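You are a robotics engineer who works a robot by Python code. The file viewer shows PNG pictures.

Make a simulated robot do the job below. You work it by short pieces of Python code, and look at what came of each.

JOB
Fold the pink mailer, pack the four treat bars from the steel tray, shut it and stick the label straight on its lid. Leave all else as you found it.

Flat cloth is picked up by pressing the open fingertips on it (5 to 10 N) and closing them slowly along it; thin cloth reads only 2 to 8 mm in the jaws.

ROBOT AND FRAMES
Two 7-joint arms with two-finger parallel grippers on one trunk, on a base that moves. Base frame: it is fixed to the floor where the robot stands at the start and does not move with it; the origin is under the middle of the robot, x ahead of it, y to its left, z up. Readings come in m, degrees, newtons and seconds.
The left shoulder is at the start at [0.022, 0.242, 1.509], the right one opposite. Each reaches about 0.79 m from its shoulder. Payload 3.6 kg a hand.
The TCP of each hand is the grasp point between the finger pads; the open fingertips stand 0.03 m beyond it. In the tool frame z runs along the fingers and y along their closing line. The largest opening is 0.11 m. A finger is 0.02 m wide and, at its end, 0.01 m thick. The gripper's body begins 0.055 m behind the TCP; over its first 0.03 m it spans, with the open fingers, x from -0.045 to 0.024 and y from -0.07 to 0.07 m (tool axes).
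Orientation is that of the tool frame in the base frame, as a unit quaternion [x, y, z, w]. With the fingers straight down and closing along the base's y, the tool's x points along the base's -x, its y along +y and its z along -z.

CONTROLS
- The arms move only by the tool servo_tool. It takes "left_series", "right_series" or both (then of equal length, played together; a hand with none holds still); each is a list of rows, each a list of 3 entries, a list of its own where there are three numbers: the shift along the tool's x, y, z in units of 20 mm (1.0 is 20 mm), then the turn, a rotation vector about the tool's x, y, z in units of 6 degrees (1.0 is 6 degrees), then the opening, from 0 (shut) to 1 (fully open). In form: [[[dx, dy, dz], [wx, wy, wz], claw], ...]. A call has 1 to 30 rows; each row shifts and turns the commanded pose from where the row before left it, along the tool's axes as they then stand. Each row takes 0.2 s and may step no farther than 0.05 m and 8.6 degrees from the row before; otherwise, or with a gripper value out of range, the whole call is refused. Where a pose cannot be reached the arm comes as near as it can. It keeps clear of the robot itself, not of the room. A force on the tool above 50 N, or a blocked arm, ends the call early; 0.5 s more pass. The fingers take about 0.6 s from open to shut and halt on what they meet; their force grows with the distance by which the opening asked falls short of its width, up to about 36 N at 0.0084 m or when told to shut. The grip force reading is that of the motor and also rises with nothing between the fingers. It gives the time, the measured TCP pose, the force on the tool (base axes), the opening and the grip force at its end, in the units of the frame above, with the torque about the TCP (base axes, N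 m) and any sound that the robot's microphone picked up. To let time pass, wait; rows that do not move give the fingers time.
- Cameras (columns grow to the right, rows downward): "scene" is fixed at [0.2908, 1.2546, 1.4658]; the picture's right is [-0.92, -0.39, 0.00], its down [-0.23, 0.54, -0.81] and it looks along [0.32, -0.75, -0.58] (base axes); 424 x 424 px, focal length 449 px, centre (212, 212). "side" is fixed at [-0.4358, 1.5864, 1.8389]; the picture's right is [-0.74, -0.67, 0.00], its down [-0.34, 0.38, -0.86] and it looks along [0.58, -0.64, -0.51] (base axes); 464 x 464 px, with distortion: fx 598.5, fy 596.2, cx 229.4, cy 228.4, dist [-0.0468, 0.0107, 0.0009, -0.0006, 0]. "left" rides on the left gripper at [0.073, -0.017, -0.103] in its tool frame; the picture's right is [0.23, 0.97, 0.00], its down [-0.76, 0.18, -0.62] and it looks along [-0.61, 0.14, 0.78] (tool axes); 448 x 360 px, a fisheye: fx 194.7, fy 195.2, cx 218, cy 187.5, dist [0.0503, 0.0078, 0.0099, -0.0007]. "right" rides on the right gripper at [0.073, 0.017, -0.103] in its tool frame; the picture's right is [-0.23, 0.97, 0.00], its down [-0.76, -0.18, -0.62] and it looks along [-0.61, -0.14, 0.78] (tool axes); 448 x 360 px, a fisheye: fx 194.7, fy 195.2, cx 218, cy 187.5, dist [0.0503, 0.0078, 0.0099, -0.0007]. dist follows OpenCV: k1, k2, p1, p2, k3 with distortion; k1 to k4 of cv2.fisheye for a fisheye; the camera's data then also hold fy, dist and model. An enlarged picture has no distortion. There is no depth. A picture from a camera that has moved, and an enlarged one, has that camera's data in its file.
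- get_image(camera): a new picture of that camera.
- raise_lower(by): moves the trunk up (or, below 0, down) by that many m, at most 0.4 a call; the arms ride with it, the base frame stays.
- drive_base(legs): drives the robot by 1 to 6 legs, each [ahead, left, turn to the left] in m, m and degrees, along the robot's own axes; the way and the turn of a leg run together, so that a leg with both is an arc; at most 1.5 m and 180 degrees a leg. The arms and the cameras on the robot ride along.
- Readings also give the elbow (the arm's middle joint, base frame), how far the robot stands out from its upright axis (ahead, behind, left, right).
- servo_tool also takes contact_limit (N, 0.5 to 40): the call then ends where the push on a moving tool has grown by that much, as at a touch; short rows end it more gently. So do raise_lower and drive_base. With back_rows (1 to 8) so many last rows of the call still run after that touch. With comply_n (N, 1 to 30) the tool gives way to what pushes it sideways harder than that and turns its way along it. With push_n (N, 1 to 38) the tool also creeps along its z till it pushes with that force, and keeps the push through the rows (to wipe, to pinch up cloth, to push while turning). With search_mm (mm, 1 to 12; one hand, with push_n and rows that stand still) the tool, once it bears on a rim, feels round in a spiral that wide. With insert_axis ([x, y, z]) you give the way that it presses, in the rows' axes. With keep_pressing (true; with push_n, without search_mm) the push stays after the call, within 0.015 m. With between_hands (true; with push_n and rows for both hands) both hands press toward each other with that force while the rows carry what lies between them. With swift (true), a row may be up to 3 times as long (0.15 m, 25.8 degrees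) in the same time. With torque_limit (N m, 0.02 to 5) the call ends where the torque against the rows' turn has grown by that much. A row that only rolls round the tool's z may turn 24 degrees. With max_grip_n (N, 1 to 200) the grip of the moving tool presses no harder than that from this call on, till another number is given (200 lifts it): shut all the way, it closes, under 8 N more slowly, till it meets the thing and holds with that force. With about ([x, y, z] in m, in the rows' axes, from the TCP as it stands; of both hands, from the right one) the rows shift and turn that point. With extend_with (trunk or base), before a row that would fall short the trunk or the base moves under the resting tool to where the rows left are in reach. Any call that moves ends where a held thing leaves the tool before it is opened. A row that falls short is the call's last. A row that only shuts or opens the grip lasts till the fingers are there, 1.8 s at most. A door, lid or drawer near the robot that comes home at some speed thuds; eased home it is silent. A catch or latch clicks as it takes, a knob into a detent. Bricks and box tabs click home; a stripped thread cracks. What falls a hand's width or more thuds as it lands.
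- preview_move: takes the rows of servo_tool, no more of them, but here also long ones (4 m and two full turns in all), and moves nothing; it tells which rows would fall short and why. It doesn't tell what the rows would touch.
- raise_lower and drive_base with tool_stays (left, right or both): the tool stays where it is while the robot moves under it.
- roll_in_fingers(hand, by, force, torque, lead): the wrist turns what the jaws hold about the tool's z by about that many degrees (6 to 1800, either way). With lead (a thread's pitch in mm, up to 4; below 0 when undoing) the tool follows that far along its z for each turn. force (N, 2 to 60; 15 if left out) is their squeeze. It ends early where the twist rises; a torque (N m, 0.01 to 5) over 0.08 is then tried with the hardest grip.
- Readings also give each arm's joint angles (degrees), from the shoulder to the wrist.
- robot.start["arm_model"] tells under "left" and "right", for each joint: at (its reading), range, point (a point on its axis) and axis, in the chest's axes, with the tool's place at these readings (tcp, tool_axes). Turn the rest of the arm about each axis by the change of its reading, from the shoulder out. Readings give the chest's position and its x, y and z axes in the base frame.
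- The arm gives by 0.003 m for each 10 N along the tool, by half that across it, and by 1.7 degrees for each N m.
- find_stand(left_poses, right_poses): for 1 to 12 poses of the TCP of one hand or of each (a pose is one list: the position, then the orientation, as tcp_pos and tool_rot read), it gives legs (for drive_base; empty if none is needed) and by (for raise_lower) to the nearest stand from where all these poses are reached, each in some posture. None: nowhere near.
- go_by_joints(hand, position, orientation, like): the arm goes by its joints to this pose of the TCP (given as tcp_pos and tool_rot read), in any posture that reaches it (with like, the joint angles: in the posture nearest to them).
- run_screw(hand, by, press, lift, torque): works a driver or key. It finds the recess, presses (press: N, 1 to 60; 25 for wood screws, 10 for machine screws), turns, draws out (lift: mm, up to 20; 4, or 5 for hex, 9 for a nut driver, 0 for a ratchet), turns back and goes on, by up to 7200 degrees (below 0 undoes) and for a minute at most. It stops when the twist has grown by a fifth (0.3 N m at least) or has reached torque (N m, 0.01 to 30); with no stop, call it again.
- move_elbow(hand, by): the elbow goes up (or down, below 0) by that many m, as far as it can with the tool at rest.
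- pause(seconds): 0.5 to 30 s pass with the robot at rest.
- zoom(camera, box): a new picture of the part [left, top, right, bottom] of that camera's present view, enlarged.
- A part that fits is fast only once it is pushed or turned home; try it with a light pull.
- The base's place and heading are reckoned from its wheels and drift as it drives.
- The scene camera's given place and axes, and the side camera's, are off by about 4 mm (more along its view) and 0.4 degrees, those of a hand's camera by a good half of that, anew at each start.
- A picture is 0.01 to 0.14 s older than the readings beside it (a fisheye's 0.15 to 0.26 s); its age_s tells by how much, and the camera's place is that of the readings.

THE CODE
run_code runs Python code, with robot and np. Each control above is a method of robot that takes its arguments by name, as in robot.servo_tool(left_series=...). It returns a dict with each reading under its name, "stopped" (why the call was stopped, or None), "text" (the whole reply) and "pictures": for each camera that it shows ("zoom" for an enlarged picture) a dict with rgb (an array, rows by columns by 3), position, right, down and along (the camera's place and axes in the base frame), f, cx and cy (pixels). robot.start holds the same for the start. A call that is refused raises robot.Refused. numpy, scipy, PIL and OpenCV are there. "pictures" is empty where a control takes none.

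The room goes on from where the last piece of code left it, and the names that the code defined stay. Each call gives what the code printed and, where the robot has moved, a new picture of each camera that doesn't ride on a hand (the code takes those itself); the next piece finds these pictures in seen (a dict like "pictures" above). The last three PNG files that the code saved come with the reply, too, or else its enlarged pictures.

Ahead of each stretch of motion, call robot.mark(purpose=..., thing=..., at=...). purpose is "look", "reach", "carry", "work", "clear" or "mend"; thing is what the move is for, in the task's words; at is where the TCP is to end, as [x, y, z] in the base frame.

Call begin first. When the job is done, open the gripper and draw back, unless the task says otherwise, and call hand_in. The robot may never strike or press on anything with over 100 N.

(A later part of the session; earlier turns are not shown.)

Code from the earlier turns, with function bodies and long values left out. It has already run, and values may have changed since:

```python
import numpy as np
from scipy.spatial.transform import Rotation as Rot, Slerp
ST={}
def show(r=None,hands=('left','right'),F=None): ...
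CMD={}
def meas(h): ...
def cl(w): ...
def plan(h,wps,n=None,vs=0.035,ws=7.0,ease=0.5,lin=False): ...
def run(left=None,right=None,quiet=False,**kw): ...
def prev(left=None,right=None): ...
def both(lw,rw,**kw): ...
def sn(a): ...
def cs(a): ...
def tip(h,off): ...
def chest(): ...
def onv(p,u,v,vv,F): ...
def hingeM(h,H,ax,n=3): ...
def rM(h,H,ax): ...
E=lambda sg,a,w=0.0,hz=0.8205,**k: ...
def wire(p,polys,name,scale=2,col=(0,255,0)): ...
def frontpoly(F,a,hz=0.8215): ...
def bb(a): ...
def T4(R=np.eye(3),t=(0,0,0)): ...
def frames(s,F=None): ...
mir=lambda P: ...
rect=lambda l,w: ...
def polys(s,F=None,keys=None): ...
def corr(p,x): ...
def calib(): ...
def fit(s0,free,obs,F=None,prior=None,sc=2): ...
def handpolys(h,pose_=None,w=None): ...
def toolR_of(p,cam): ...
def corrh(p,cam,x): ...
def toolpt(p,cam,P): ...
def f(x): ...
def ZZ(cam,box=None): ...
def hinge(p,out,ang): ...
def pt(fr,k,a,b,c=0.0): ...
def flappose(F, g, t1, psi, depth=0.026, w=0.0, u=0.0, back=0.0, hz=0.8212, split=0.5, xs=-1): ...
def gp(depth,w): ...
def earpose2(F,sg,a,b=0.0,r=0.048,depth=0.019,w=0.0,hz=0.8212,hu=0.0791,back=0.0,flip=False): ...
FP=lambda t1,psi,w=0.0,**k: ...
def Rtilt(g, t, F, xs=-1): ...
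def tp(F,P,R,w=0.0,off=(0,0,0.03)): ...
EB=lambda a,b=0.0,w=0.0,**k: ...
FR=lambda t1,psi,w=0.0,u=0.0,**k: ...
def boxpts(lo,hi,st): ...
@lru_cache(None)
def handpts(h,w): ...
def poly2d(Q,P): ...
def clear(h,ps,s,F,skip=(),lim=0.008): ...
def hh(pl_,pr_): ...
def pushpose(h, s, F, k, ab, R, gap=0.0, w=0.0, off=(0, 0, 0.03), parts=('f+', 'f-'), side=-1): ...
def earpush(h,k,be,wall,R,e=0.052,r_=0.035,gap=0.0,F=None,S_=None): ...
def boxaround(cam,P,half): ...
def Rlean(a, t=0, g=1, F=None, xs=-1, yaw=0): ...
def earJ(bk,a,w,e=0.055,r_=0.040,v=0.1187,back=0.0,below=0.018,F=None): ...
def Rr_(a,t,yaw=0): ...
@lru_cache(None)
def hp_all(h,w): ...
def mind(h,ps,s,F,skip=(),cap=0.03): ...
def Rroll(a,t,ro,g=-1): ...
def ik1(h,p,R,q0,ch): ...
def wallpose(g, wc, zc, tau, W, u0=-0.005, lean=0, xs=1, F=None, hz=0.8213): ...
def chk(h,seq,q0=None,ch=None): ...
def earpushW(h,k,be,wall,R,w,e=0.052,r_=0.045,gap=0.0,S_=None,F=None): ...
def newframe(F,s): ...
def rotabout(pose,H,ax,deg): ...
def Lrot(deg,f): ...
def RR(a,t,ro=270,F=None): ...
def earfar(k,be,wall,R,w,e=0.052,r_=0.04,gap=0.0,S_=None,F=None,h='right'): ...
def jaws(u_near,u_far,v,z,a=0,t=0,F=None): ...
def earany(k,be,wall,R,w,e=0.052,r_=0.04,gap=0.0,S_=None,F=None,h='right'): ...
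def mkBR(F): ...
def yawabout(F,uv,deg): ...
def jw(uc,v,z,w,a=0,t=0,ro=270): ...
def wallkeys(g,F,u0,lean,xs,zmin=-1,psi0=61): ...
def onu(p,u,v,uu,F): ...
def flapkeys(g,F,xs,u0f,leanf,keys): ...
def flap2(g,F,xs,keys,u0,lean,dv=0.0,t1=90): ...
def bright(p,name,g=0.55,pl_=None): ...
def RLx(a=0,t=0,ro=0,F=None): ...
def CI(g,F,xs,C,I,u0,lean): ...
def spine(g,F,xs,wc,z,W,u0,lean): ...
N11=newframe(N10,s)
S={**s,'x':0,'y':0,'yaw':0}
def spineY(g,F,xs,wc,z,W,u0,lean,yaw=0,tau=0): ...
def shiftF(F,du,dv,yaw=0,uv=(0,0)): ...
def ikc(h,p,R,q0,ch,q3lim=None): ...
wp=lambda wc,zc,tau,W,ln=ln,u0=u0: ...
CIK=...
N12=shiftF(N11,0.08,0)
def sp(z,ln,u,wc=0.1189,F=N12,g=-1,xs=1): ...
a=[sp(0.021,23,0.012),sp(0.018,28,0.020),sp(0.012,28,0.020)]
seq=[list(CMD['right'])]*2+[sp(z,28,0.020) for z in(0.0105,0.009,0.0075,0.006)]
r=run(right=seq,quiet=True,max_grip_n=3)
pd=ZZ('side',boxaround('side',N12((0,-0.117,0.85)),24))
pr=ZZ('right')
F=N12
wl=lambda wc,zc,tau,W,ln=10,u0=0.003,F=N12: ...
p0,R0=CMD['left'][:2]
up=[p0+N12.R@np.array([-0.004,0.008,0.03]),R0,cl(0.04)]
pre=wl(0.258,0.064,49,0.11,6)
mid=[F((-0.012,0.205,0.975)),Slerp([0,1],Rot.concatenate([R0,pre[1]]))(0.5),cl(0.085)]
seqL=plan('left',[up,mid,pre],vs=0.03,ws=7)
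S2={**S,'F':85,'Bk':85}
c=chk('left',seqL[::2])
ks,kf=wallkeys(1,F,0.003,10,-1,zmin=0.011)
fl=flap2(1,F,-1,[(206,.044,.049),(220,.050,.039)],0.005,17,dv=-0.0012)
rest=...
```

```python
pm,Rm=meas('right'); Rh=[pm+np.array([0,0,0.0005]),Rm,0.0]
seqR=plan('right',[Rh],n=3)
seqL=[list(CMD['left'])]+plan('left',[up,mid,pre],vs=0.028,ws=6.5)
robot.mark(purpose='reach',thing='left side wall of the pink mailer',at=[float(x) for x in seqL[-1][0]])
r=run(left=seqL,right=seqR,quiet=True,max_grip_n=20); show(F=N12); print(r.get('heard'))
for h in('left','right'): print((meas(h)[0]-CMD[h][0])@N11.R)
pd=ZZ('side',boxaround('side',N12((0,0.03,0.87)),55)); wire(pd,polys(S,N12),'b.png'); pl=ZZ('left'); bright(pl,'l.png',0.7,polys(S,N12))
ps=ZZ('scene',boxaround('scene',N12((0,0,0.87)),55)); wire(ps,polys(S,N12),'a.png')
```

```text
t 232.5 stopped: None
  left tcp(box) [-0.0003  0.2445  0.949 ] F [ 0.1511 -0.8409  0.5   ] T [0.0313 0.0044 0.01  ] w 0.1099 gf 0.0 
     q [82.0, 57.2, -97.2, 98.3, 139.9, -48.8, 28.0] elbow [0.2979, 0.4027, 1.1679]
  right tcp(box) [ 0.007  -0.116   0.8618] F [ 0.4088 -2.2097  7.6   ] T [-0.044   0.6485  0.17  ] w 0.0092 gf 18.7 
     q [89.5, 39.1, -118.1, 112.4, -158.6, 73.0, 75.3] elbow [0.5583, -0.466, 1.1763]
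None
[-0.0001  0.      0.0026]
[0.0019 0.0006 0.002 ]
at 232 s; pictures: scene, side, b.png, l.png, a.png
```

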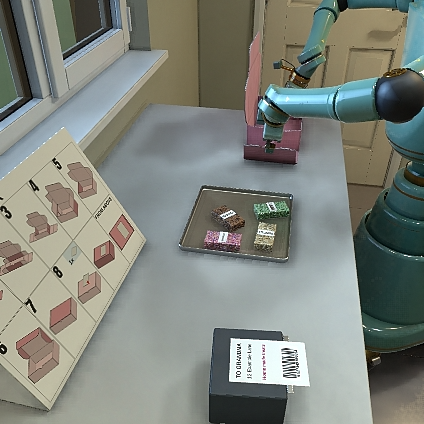

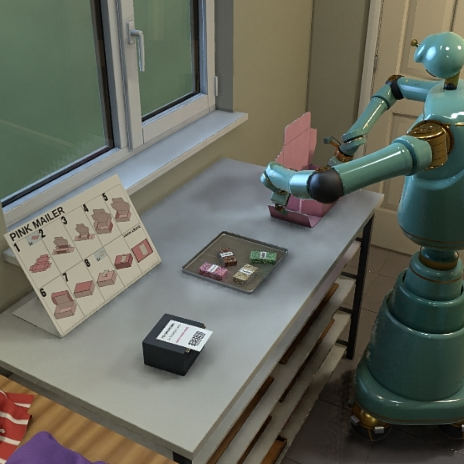

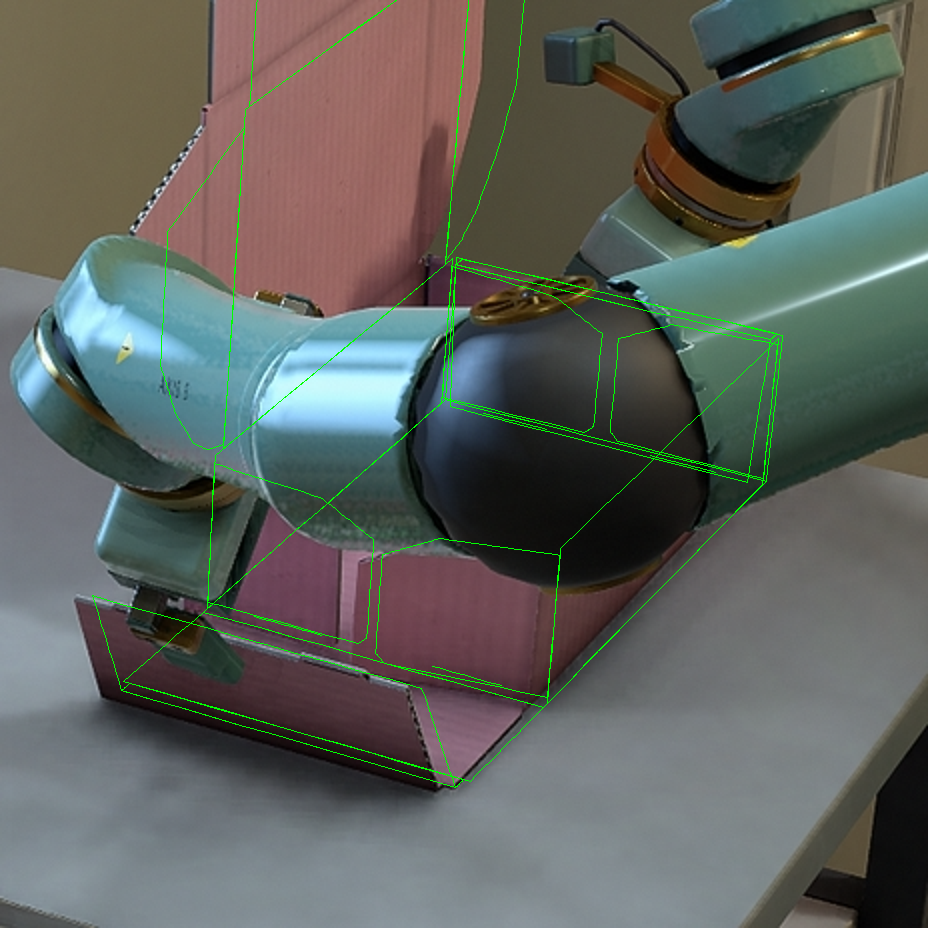

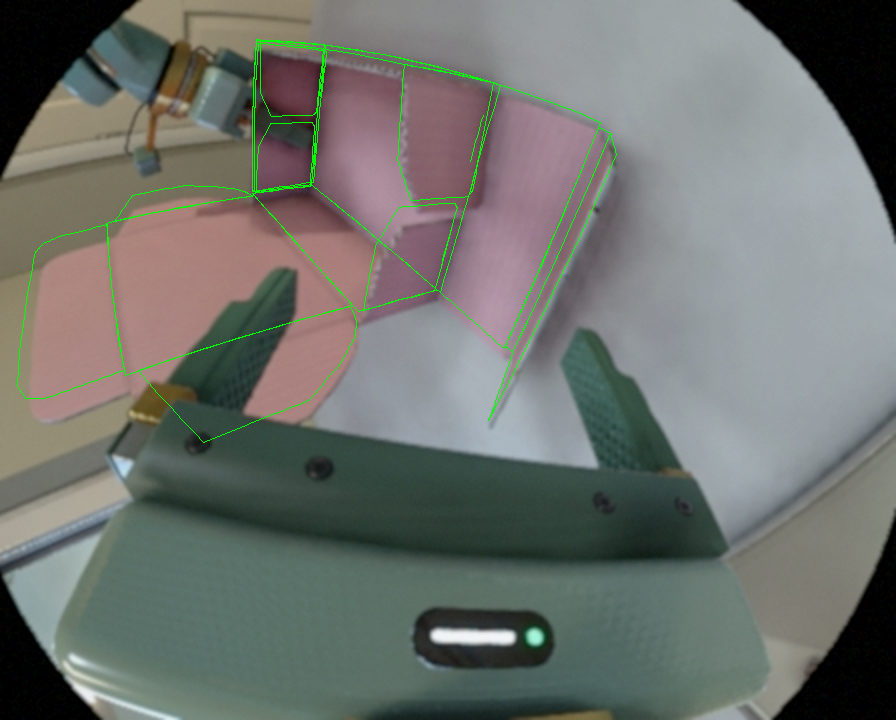

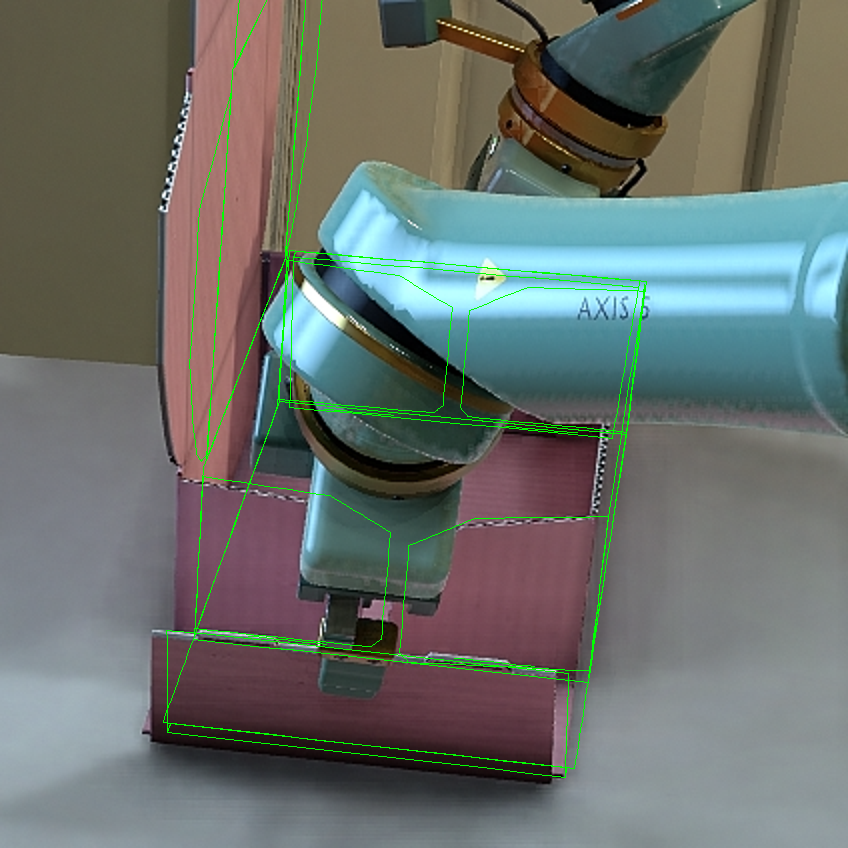

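```python
obs=[(ps,'L3',(0.072,-0.074),(152,631)),(ps,'L3',(0.072,0.074),(555,673)),(ps,'L3',(0,-0.077),(149,738)),(ps,'L3',(0,0.077),(556,781)),
(ps,'Bk',(0.072,0.12),(177,476)),(ps,'F',(0.073,-0.12),(595,515)),
(pd,'L3',(0.072,-0.074),(76,597)),(pd,'L3',(0.072,0.074),(408,686)),(pd,'L3',(0,-0.077),(102,696)),(pd,'L3',(0,0.077),(439,790)),
(pl,'L3',(0.072,-0.074),(490,428)),(pl,'L3',(0.072,0.074),(617,158)),(pl,'base',(0.08,0.124),(437,297)),(pl,'Bk',(0.072,0.12),(360,324)),(pl,'F',(0.073,-0.12),(403,66)),
(pl,'lid',(0.156,0.112),(131,398)),(pl,'lid',(0.156,-0.112),(112,236)),(pl,'R1',(0.073,0.08),(253,198)),(pd,'lid',(0.156,0.112),(209,110))]
s=fit(S,['x','y','yaw','F','Bk','L3','lid'],obs,N12)
N13=newframe(N12,s); S={**s,'x':0,'y':0,'yaw':0}
wire(pd,polys(S,N13),'b.png'); bright(pl,'l.png',0.7,polys(S,N13)); pr=ZZ('right'); bright(pr,'r.png',0.7,polys(S,N13)); show(F=N13)
```

```text
{'x': 0.0052, 'y': 0.0048, 'yaw': 0.2, 'F': 88.5, 'Bk': 86.4, 'L3': 61.3, 'lid': 2.8}
res mm [0.4 0.2 1.7 1.6 0.5 2.8 1.4 0.4 2.3 0.6 1.2 4.2 5.5 2.  1.8 2.2 3.  0.4 1.5]
t 232.5 stopped: None
  left tcp(box) [-0.0047  0.2397  0.949 ] F [ 0.1483 -0.8414  0.5   ] T [0.0313 0.0043 0.01  ] w 0.1099 gf 0.0 
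     q [82.0, 57.2, -97.2, 98.3, 139.9, -48.8, 28.0] elbow [0.2979, 0.4027, 1.1679]
  right tcp(box) [ 0.0015 -0.1209  0.8618] F [ 0.4015 -2.2111  7.6   ] T [-0.0418  0.6487  0.17  ] w 0.0092 gf 18.7 
     q [89.5, 39.1, -118.1, 112.4, -158.6, 73.0, 75.3] elbow [0.5583, -0.466, 1.1763]
at 232 s; pictures: b.png, l.png, r.png
```

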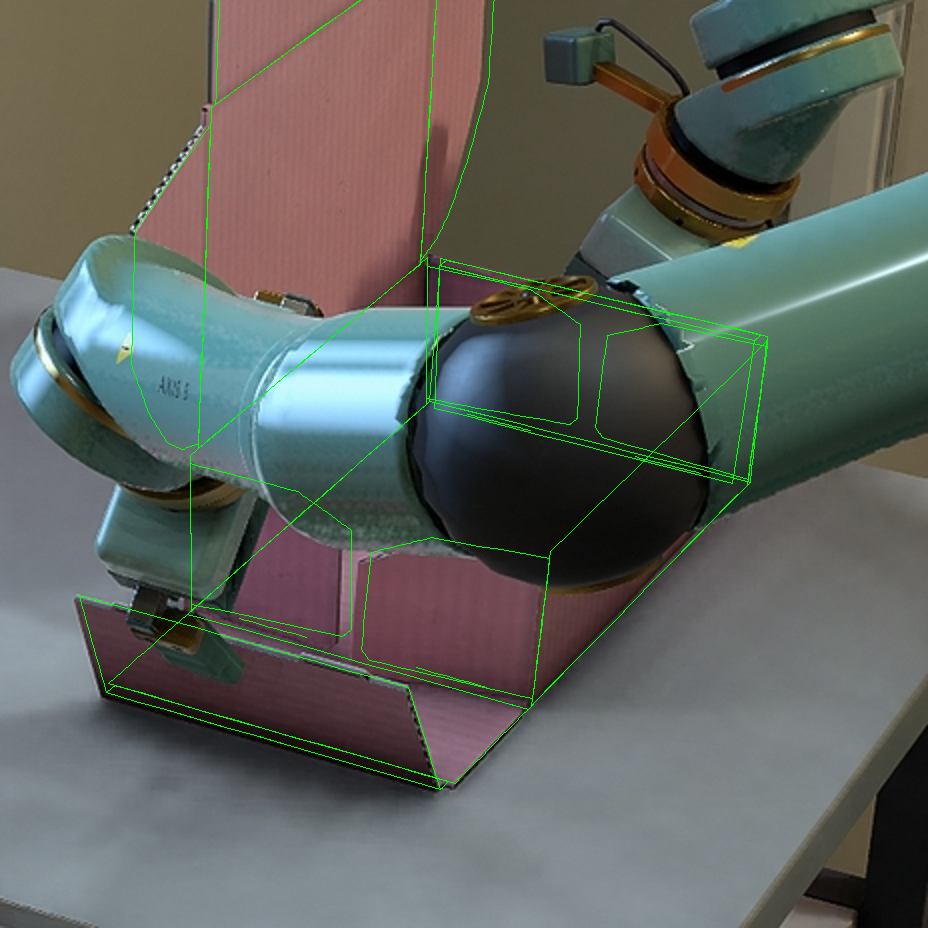

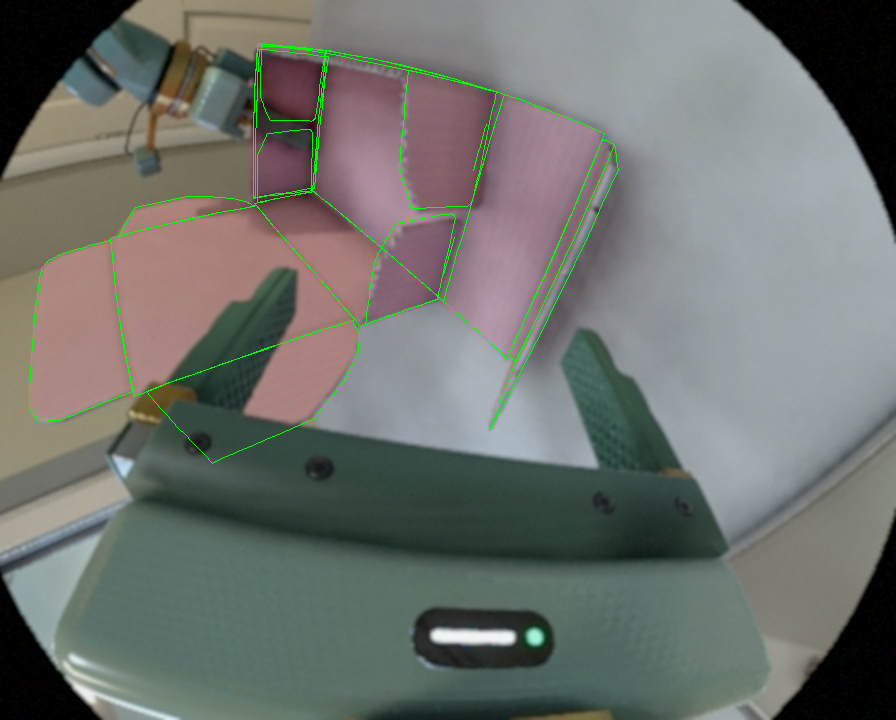

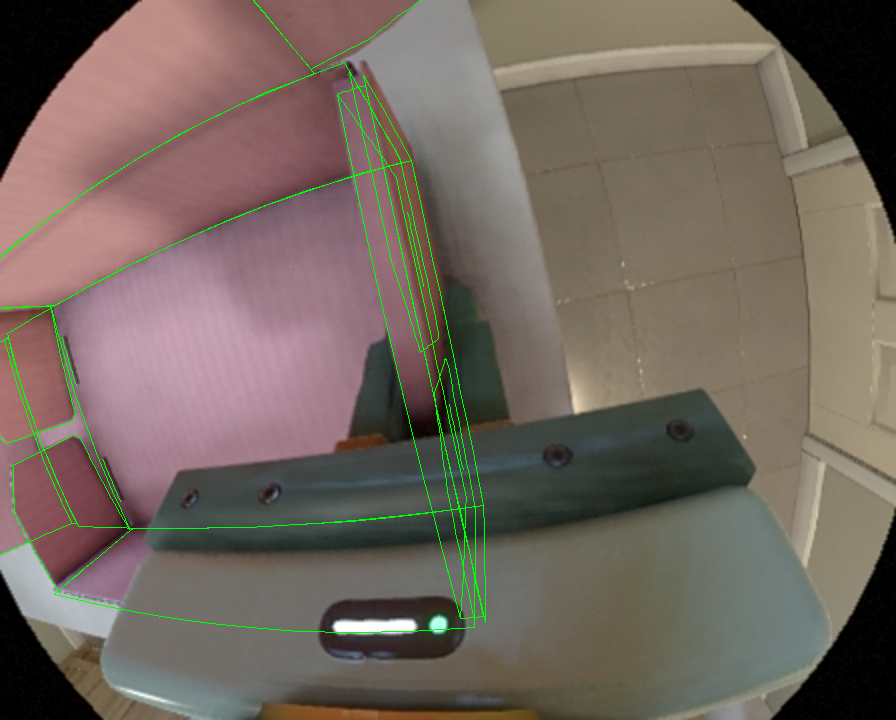

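```python
Rflat=[CMD['right'][0]+np.array([0,0,0.001]),CMD['right'][1],0.0]
def rollbox(P,deg,F=N13):
    H=F((0,-0.1245,0.820)); Q=Rot.from_rotvec(F.R[:,0]*np.radians(deg)); return [H+Q.apply(P[0]-H),Q*P[1],P[2]]
wl=lambda wc,zc,tau,W,ln=6,u0=0.003,F=N13: wallpose(1,wc,zc,tau,W,u0,ln,-1,F)
sl,sr=both([wl(0.218,0.021,49,0.11)],[rollbox(Rflat,6)],vs=0.014,ws=1.6)
prev(left=sl,right=sr)
robot.mark(purpose='reach',thing='left side wall of the pink mailer',at=[float(x) for x in sl[-1][0]])
r=run(left=sl,right=sr,quiet=True); show(F=N13); print(r.get('heard'))
for h in('left','right'): print((meas(h)[0]-CMD[h][0])@N11.R)
St={**S,'roll':6,'z':0.8213+0.013}
pd=ZZ('side',boxaround('side',N13((0,0.15,0.85)),35)); wire(pd,polys(St,N13),'b.png'); pl=ZZ('left'); bright(pl,'l.png',0.7,polys(St,N13))
```

```text
preview left 6 every row is in reach
preview right 6 every row is in reach
t 234.8 stopped: None
  left tcp(box) [-0.0028  0.2041  0.9037] F [-0.1466 -0.7864  0.    ] T [-0.0055 -0.0295  0.01  ] w 0.1099 gf 0.1 
     q [76.9, 50.6, -97.8, 94.7, 135.1, -42.3, 26.6] elbow [0.3179, 0.3858, 1.1427]
  right tcp(box) [ 0.0008 -0.1237  0.8614] F [ 1.9045 -0.1517  5.9   ] T [-0.1448  0.4237  0.06  ] w 0.0092 gf 18.7 
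     q [87.5, 43.6, -115.7, 113.3, -157.6, 66.4, 76.3] elbow [0.5476, -0.4879, 1.1679]
None
[-0.0027 -0.0003  0.0003]
[0.0013 0.002  0.0005]
at 235 s; pictures: scene, side, b.png, l.png
```

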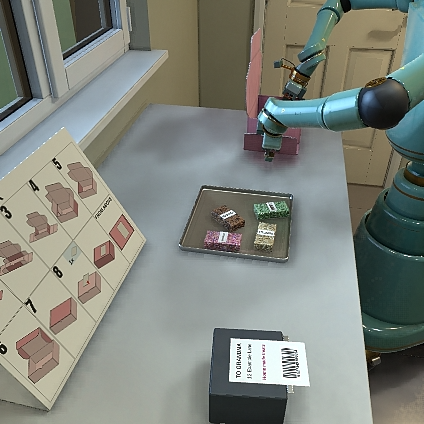

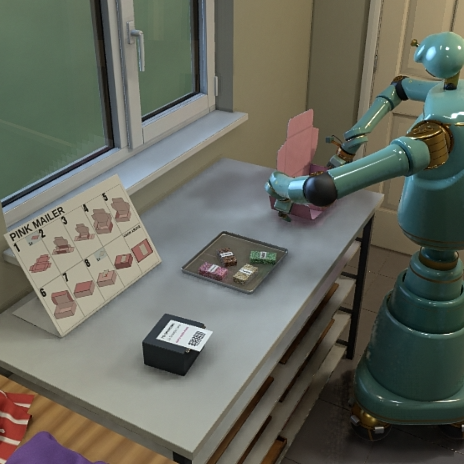

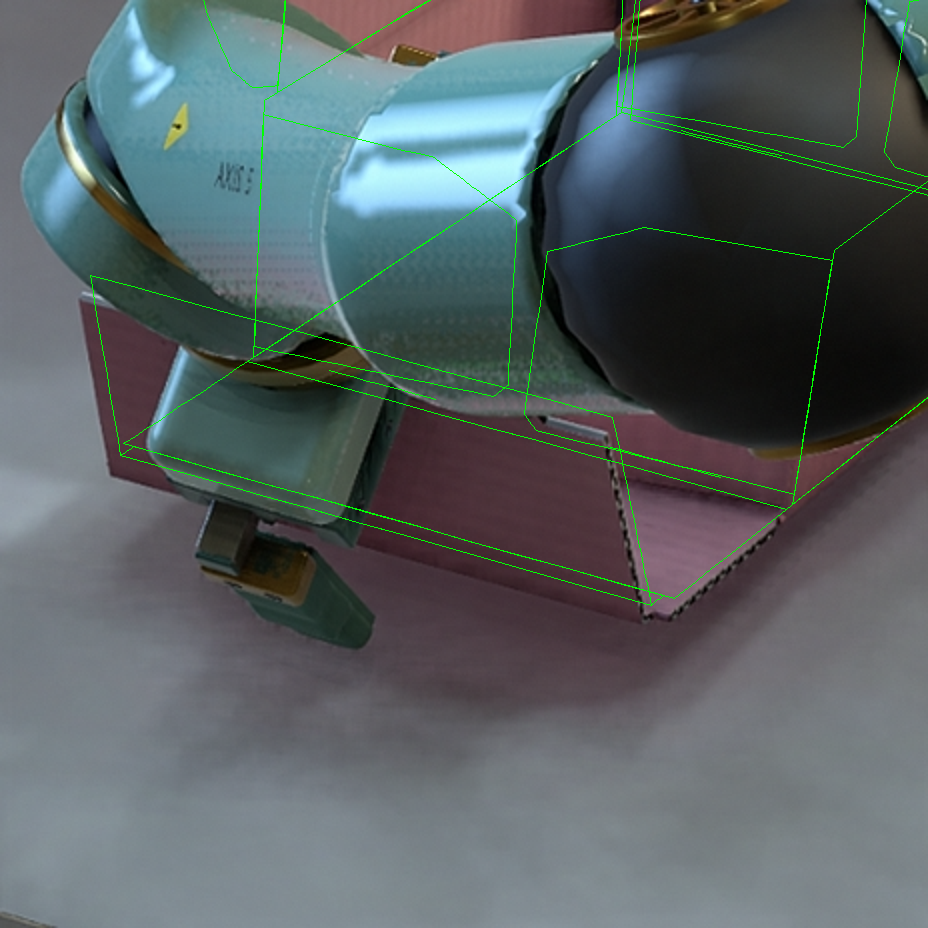

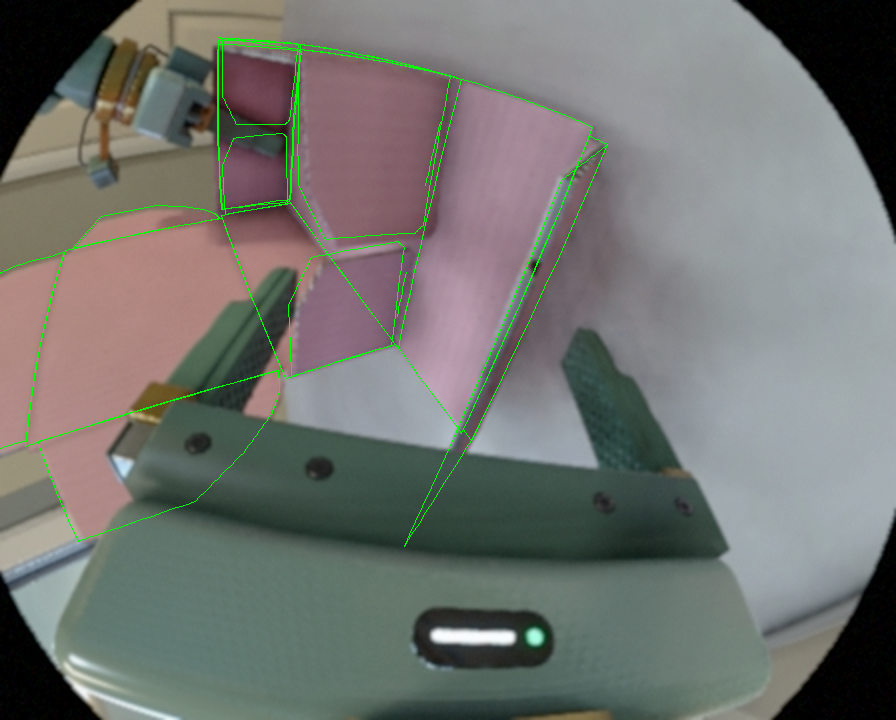

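```python
ks,kf=wallkeys(1,N13,0.004,8,-1,zmin=0.011)
L=[wl(0.205,0.015,49,0.11),wl(0.194,0.0145,48,0.11)]
roll=[6,5.5]
kk=[k[0] for k in ks[2:]]
mids=lambda a,b:[(a[0]+b[0])/2,Slerp([0,1],Rot.concatenate([a[1],b[1]]))(0.5),(a[2]+b[2])/2]
L+= [kk[0],mids(kk[0],kk[1]),kk[1]]+kk[2:]
roll+=[4,2,0.5]+[0]*(len(kk)-2)
Rq=[rollbox(Rflat,a) for a in roll]
t1s=[0,0,10,19,28]+[k[1] for k in ks[4:]]
for P,a,t1 in zip(L,roll,t1s):
    St={**S,'roll':a*0.9,'z':0.8213+0.1245*sn(a*0.9),'L1':t1,'L2':5 if t1>0 else 0,'L3':58}
    print(a,t1,clear('left',P,St,N13,lim=0.007))
prev(left=L,right=Rq); print(chk('left',L[::2]))
```

```text
6 0 []
5.5 0 [('f+', 'L2', 4.2), ('f+', 'L3', 4.0), ('body', 'L3', 0.8)]
4 10 [('f+', 'L1', 6.1), ('f+', 'L2', 2.9), ('f+', 'L3', 3.0), ('body', 'L3', 3.5)]
2 19 [('f+', 'L1', 1.2), ('f+', 'L2', 0.0), ('f+', 'L3', 0.0)]
0.5 28 [('f+', 'L1', 0.0), ('f+', 'L2', 0.0), ('f+', 'L3', 0.0)]
0 40 [('f+', 'L1', 0.0), ('f+', 'L2', 0.0), ('f+', 'L3', 0.0)]
0 51 [('f+', 'L1', 0.0), ('f+', 'L2', 1.2), ('f+', 'L3', 3.3)]
0 62 [('f+', 'L1', 0.0), ('f+', 'L2', 3.3), ('f+', 'L3', 7.0)]
0 72 [('f+', 'L1', 0.0), ('f+', 'L2', 5.1)]
0 81 [('f+', 'eFL', 5.0), ('f+', 'L1', 0.0), ('f+', 'L2', 6.6)]
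0 87 [('f+', 'eFL', 1.2), ('f+', 'L1', 0.0)]
0 90 [('f+', 'eFL', 0.1), ('f+', 'eBL', 5.0), ('f+', 'L1', 0.0)]
preview left 12 every row is in reach
preview right 12 every row is in reach
[([77, 49, -98, 94, 134, -40, 27], 0.0, 30), ([81, 47, -103, 97, 125, -34, 36], 0.0, 39), ([85, 45, -106, 99, 121, -34, 42], 0.0, 41), ([88, 43, -108, 101, 118, -33, 48], 0.0, 39), ([91, 41, -109, 102, 116, -31, 53], 0.0, 38), ([92, 38, -111, 101, 114, -30, 56], 0.0, 36)]
at 235 s; pictures: scene, side
```

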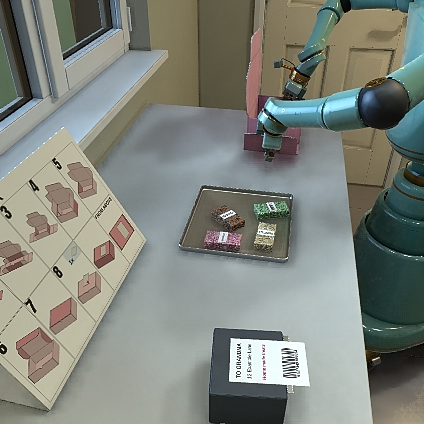

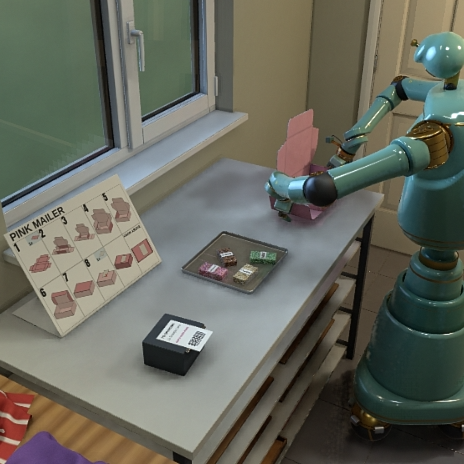

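```python
L[0]=wl(0.208,0.0165,49,0.11); L[1]=wl(0.198,0.0155,48,0.11); roll[1]=5; roll[2]=3.2; roll[3]=1.5; roll[4]=0.3
Rq=[rollbox(Rflat,a) for a in roll]
robot.mark(purpose='work',thing='left side wall of the pink mailer',at=[float(x) for x in L[-2][0]])
r=run(left=L[:-1],right=Rq[:-1],quiet=True); show(F=N13); print(r.get('heard'))
for h in('left','right'): print((meas(h)[0]-CMD[h][0])@N11.R)
S.update(L1=87,L2=3,L3=60,eFL=88)
pr=ZZ('right'); bright(pr,'r.png',0.7,polys(S,N13)); pl=ZZ('left'); bright(pl,'l.png',0.7,polys(S,N13))
pd=ZZ('side',boxaround('side',N13((0,0.08,0.87)),45)); wire(pd,polys(S,N13),'b.png')
```

```text
t 237.9 stopped: None
  left tcp(box) [-0.0006  0.1144  0.9383] F [-0.5298  1.5229 -1.    ] T [ 0.1235  0.0075 -0.03  ] w 0.1004 gf 0.6 
     q [93.3, 38.2, -112.4, 101.8, 114.7, -29.3, 55.1] elbow [0.3835, 0.3512, 1.193]
  right tcp(box) [ 0.0006 -0.1206  0.8625] F [ 1.3829 -0.7665  6.7   ] T [-0.0423  0.5369  0.09  ] w 0.0092 gf 18.7 
     q [89.3, 39.2, -117.6, 112.8, -158.9, 74.0, 74.8] elbow [0.5598, -0.4661, 1.1737]
None
[-0.0004  0.0023 -0.0001]
[0.0011 0.0008 0.0017]
at 238 s; pictures: scene, side, r.png, l.png, b.png
```

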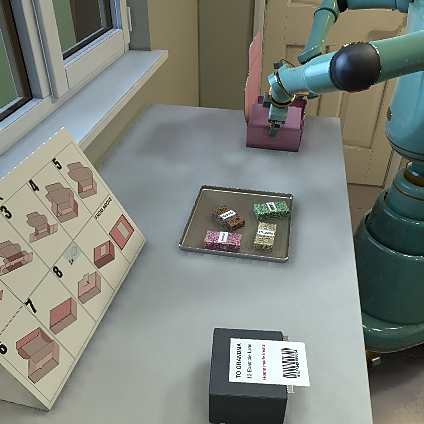

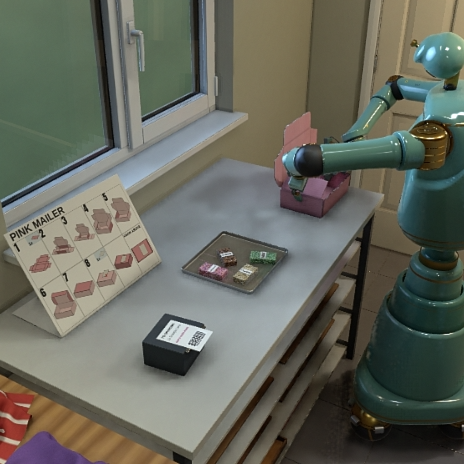

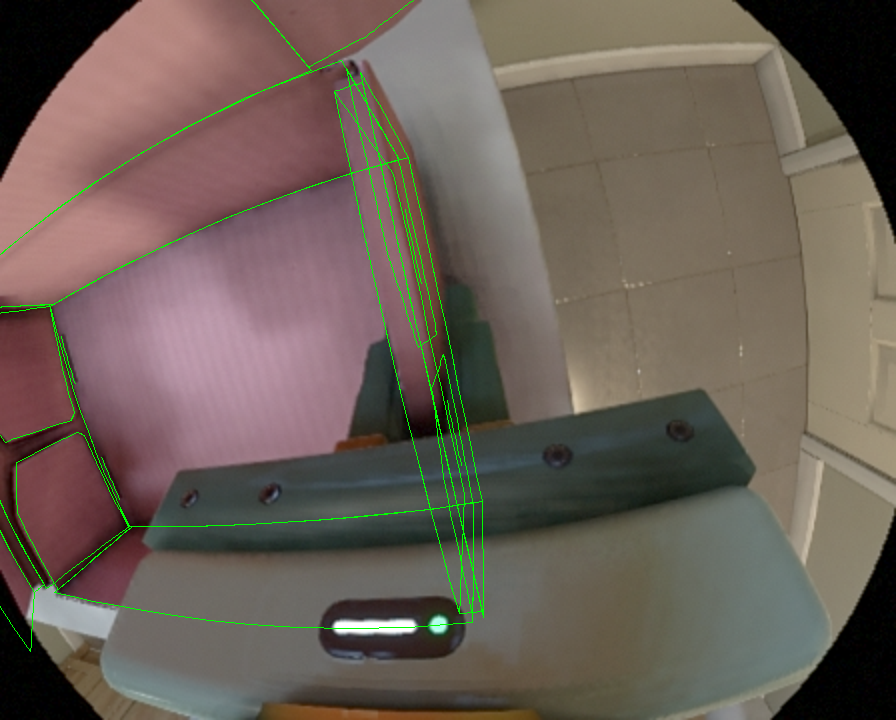

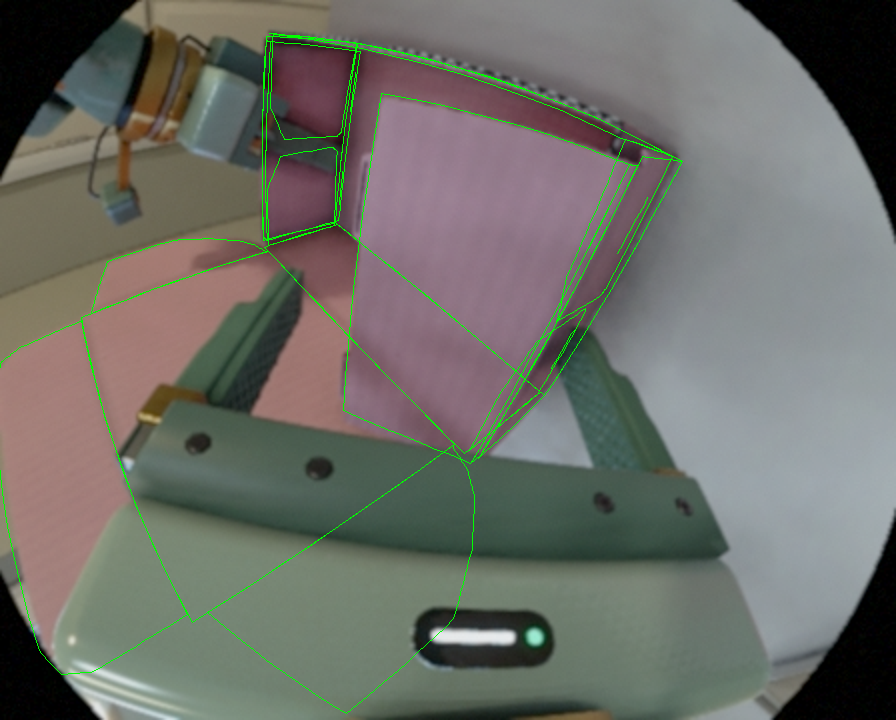

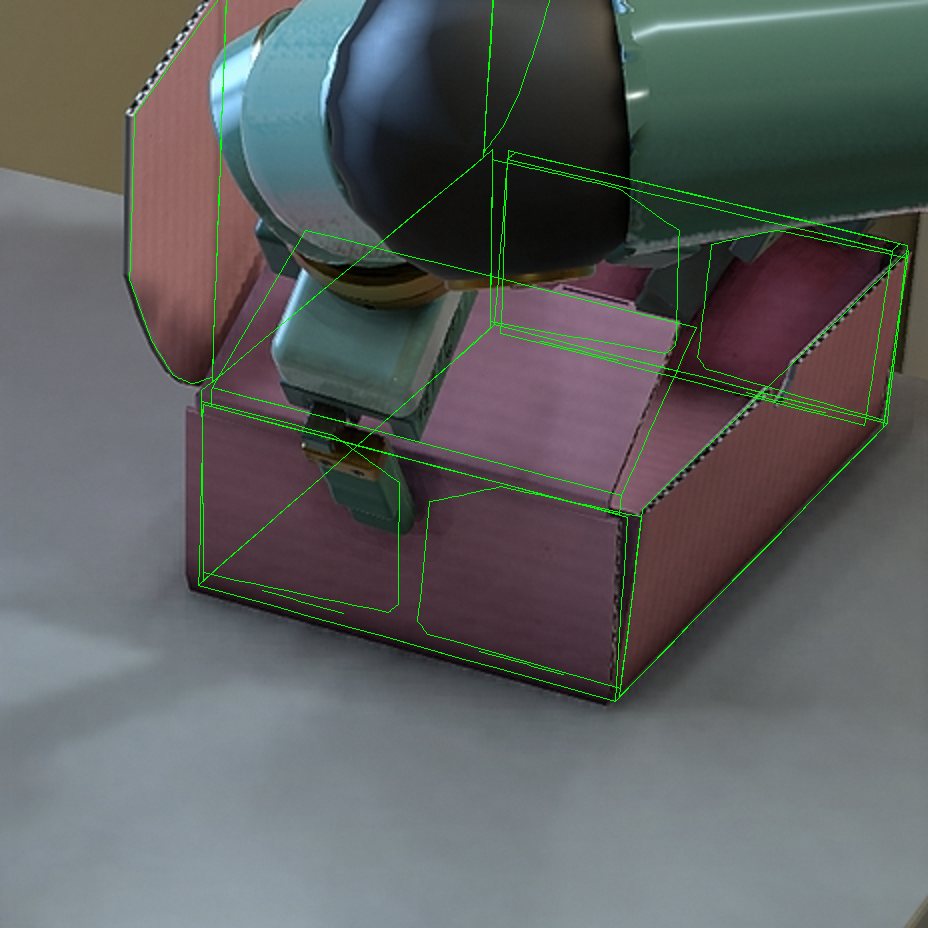

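```python
def kfk(psi,rho,zc,u0,ln,F=N13,dv=0.0):
    H2=np.array([0.1226+0.0074*cs(90+max(0,psi-60)/2),0.0722+0.0074*sn(90+max(0,psi-60)/2)]); a=90+psi
    I=H2+rho*np.array([cs(a),sn(a)])+0.0012*np.array([sn(a),-cs(a)]); C=np.array([0.1238-dv,zc])
    return CI(1,F,-1,C,I,u0,ln)
A=[ks[-1][0]]+[kfk(*x) for x in((66,.058,.060,0.004,10),(76,.055,.057,0.005,12),(86,.053,.055,0.006,14),(96,.050,.052,0.007,15.5),(106,.048,.050,0.008,17))]
A+=flap2(1,N13,-1,[(206,.047,.048),(213,.048,.044),(220,.050,.039)],0.009,18,dv=0.0)
ps_=[61,66,76,86,96,106,116,123,130]
for P,psi in zip(A,ps_):
    l2=max(0,psi-60)/2; St={**S,'L1':90,'L2':l2,'L3':psi-l2,'eFL':90}
    print(psi,round(P[2]*.11,3),clear('left',P,St,N13,lim=0.006),hh(P,CMD['right']))
prev(left=A); print(chk('left',A[::2])); print([round(np.degrees((a[1].inv()*b[1]).magnitude()),1) for a,b in zip(A,A[1:])])
```

```text
61 0.092 [('f+', 'eFL', 4.9), ('f+', 'eBL', 5.0), ('f+', 'L1', 0.0)] 0.113
66 0.07 [('f+', 'eFL', 3.9), ('f+', 'eBL', 4.9), ('f+', 'L1', 0.0), ('f-', 'L3', 0.0)] 0.124
76 0.067 [('f+', 'eFL', 3.0), ('f+', 'eBL', 4.4), ('f+', 'L1', 0.0), ('f-', 'L3', 0.0)] 0.122
86 0.063 [('f+', 'eFL', 3.3), ('f+', 'eBL', 4.2), ('f+', 'L1', 0.0), ('f-', 'L3', 0.0)] 0.122
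96 0.058 [('f+', 'eFL', 3.8), ('f+', 'eBL', 3.8), ('f+', 'L1', 0.0), ('f-', 'L3', 0.0)] 0.126
106 0.053 [('f+', 'eFL', 4.6), ('f+', 'eBL', 3.7), ('f+', 'L1', 0.0), ('f-', 'L3', 0.0)] 0.129
116 0.046 [('f+', 'eFL', 5.5), ('f+', 'eBL', 4.0), ('f+', 'L1', 0.0), ('f-', 'L3', 0.0)] 0.129
123 0.043 [('f+', 'eFL', 5.2), ('f+', 'eBL', 3.6), ('f+', 'L1', 0.0), ('f-', 'L3', 0.0)] 0.128
130 0.041 [('f+', 'eFL', 5.1), ('f+', 'eBL', 3.6), ('f+', 'L1', 0.0), ('f-', 'L3', 0.0)] 0.127
preview left 9 every row is in reach
[([94, 37, -113, 101, 114, -29, 56], 0.0, 34), ([96, 34, -116, 104, 90, -33, 83], 0.0, 31), ([98, 29, -118, 105, 79, -44, 101], 0.0, 29), ([99, 24, -120, 105, 77, -53, 109], 0.0, 27), ([99, 22, -121, 104, 77, -54, 110], 0.0, 26)]
[np.float64(4.6), np.float64(5.9), np.float64(6.3), np.float64(4.5), np.float64(5.2), np.float64(3.3), np.float64(1.4), np.float64(0.8)]
at 238 s; pictures: scene, side
```

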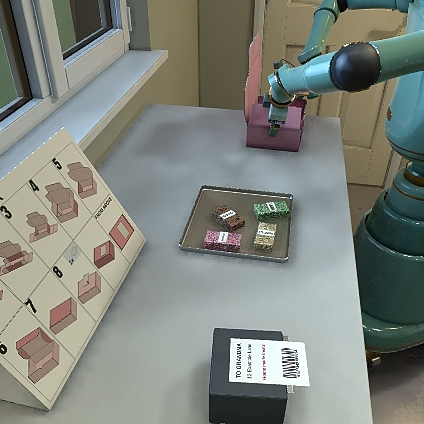

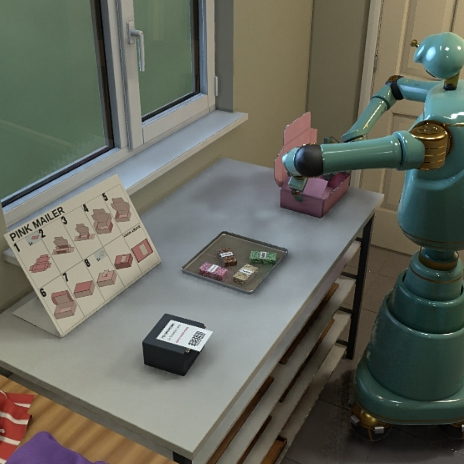

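```python
robot.mark(purpose='work',thing='left inner flap of the pink mailer',at=[float(x) for x in A[7][0]])
r=run(left=A[:8],quiet=True); show(F=N13); print(r.get('heard'))
for h in('left',): print((meas(h)[0]-CMD[h][0])@N11.R, np.degrees((CMD[h][1].inv()*meas(h)[1]).as_rotvec()))
S.update(L1=90,L2=31,L3=92,eFL=90)
pr=ZZ('right'); bright(pr,'r.png',0.7,polys(S,N13,['L1','L2','L3','base'])); pl=ZZ('left'); bright(pl,'l.png',0.7,polys(S,N13,['L1','L2','L3','base']))
pd=ZZ('side',boxaround('side',N13((0,0.08,0.87)),45)); wire(pd,polys(S,N13,['L1','L2','L3']),'b.png')
```

```text
t 239.9 stopped: None
  left tcp(box) [-0.002   0.1112  0.901 ] F [-0.2549  2.9975  4.6   ] T [ 0.1909  0.0966 -0.07  ] w 0.0706 gf 19.2 
     q [104.6, 20.0, -126.8, 105.1, 76.9, -48.6, 111.8] elbow [0.44, 0.2728, 1.2426]
  right tcp(box) [-0.0004 -0.1203  0.8614] F [ 0.9563 -4.1455  6.8   ] T [-0.0955  0.2518 -0.13  ] w 0.0092 gf 18.6 
     q [89.5, 39.2, -117.6, 112.8, -158.8, 74.5, 75.0] elbow [0.5616, -0.4694, 1.1726]
None
[-0.0017  0.0016  0.0028] [-0.4829 -0.0304  0.6854]
at 240 s; pictures: scene, side, r.png, l.png, b.png
```

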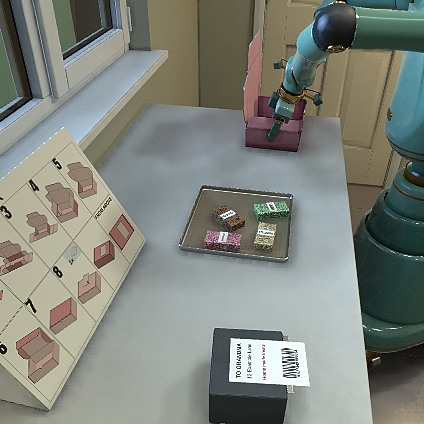

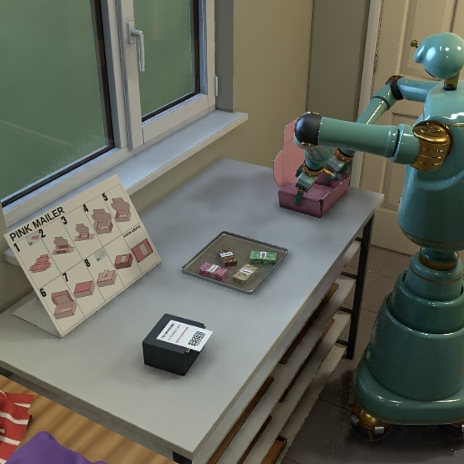

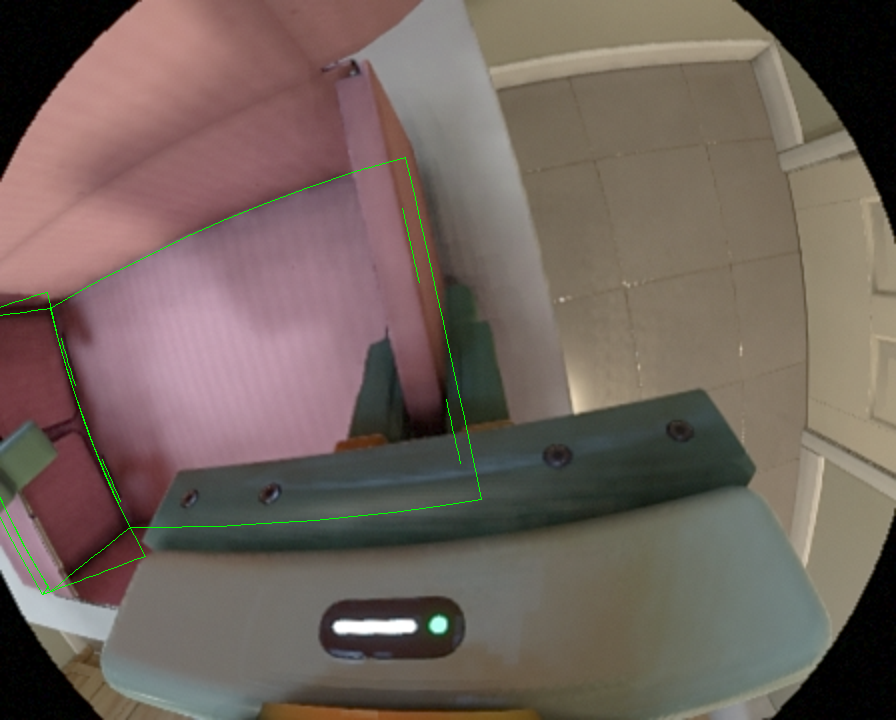

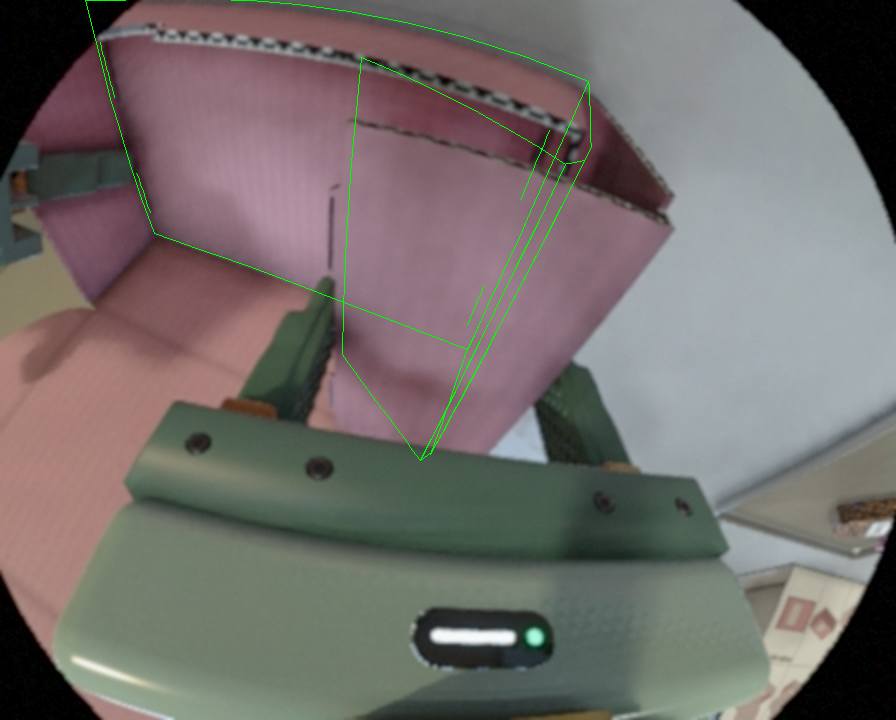

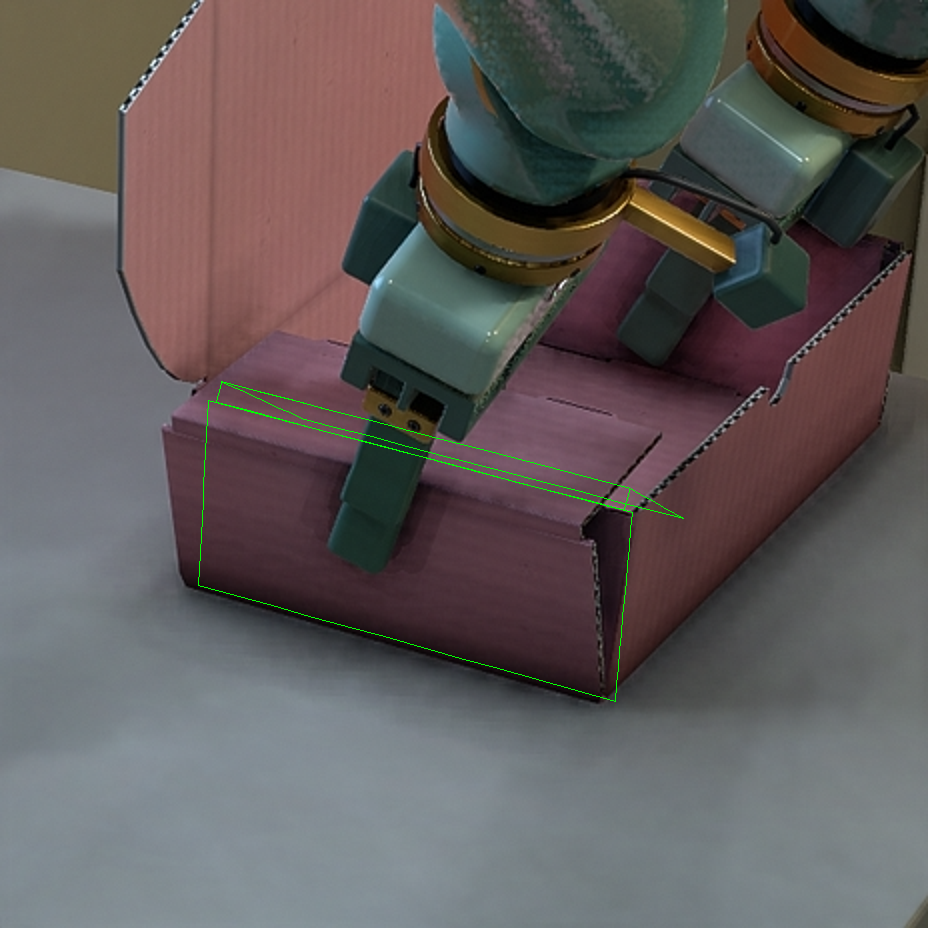

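```python
obs=[(pd,'L1',(0.073,-0.08),(164,427)),(pd,'L1',(0.073,0.08),(597,543)),(pd,'L3',(0,-0.077),(172,414)),(pd,'L3',(0,0.077),(582,527)),(pd,'L3',(0.072,-0.074),(280,331)),(pd,'L3',(0.072,0.074),(659,433)),
(pd,'L1',(0,-0.08),(185,582)),(pd,'L1',(0,0.08),(606,699)),(pl,'L1',(0.073,0.08),(670,200)),(pl,'L3',(0,0.077),(670,226)),(pl,'L3',(0.072,0.074),(349,123)),(pl,'F',(0.073,-0.12),(580,133)),(pd,'F',(0.073,-0.12),(631,511)),(pd,'F',(0.073,0.12),(909,252))]
s=fit({**S,'L1':75},['x','y','yaw','F','L1','L2','L3'],obs,N13)
N14=newframe(N13,s); S={**s,'x':0,'y':0,'yaw':0}
def tips(h,F):
    p,R=meas(h); w=ST[h+'_gripper_width']; return [(F.inv(p+R.apply([0,sg*w/2,0.03]))-[0,0,0.8213]).round(4) for sg in(1,-1)]
print(tips('left',N14)); fr=frames(S,N14)
for k,ab in(('L1',(0.073,0)),('L3',(0,0)),('L3',(0.072,0))): print(k,N14.inv(pt(fr,k,*ab))-[0,0,0.8213])
wire(pd,polys(S,N14,['L1','L2','L3','F']),'b.png'); bright(pl,'l.png',0.7,polys(S,N14,['L1','L2','L3','F','eFL']))
```

```text
{'x': 0.0035, 'y': 0.0005, 'yaw': -0.3, 'F': 85.8, 'L1': 73.6, 'L2': -3.9, 'L3': 108.3}
res mm [1.8 1.2 0.8 1.1 1.2 1.6 1.  1.2 1.1 3.1 0.8 0.5 2.8 0.3]
[array([0.0035, 0.1384, 0.0438]), array([0.0032, 0.0697, 0.0601])]
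L1 [-0.      0.143   0.0693]
L3 [-0.      0.1456  0.0762]
L3 [-0.      0.0744  0.0786]
at 240 s; pictures: b.png, l.png
```

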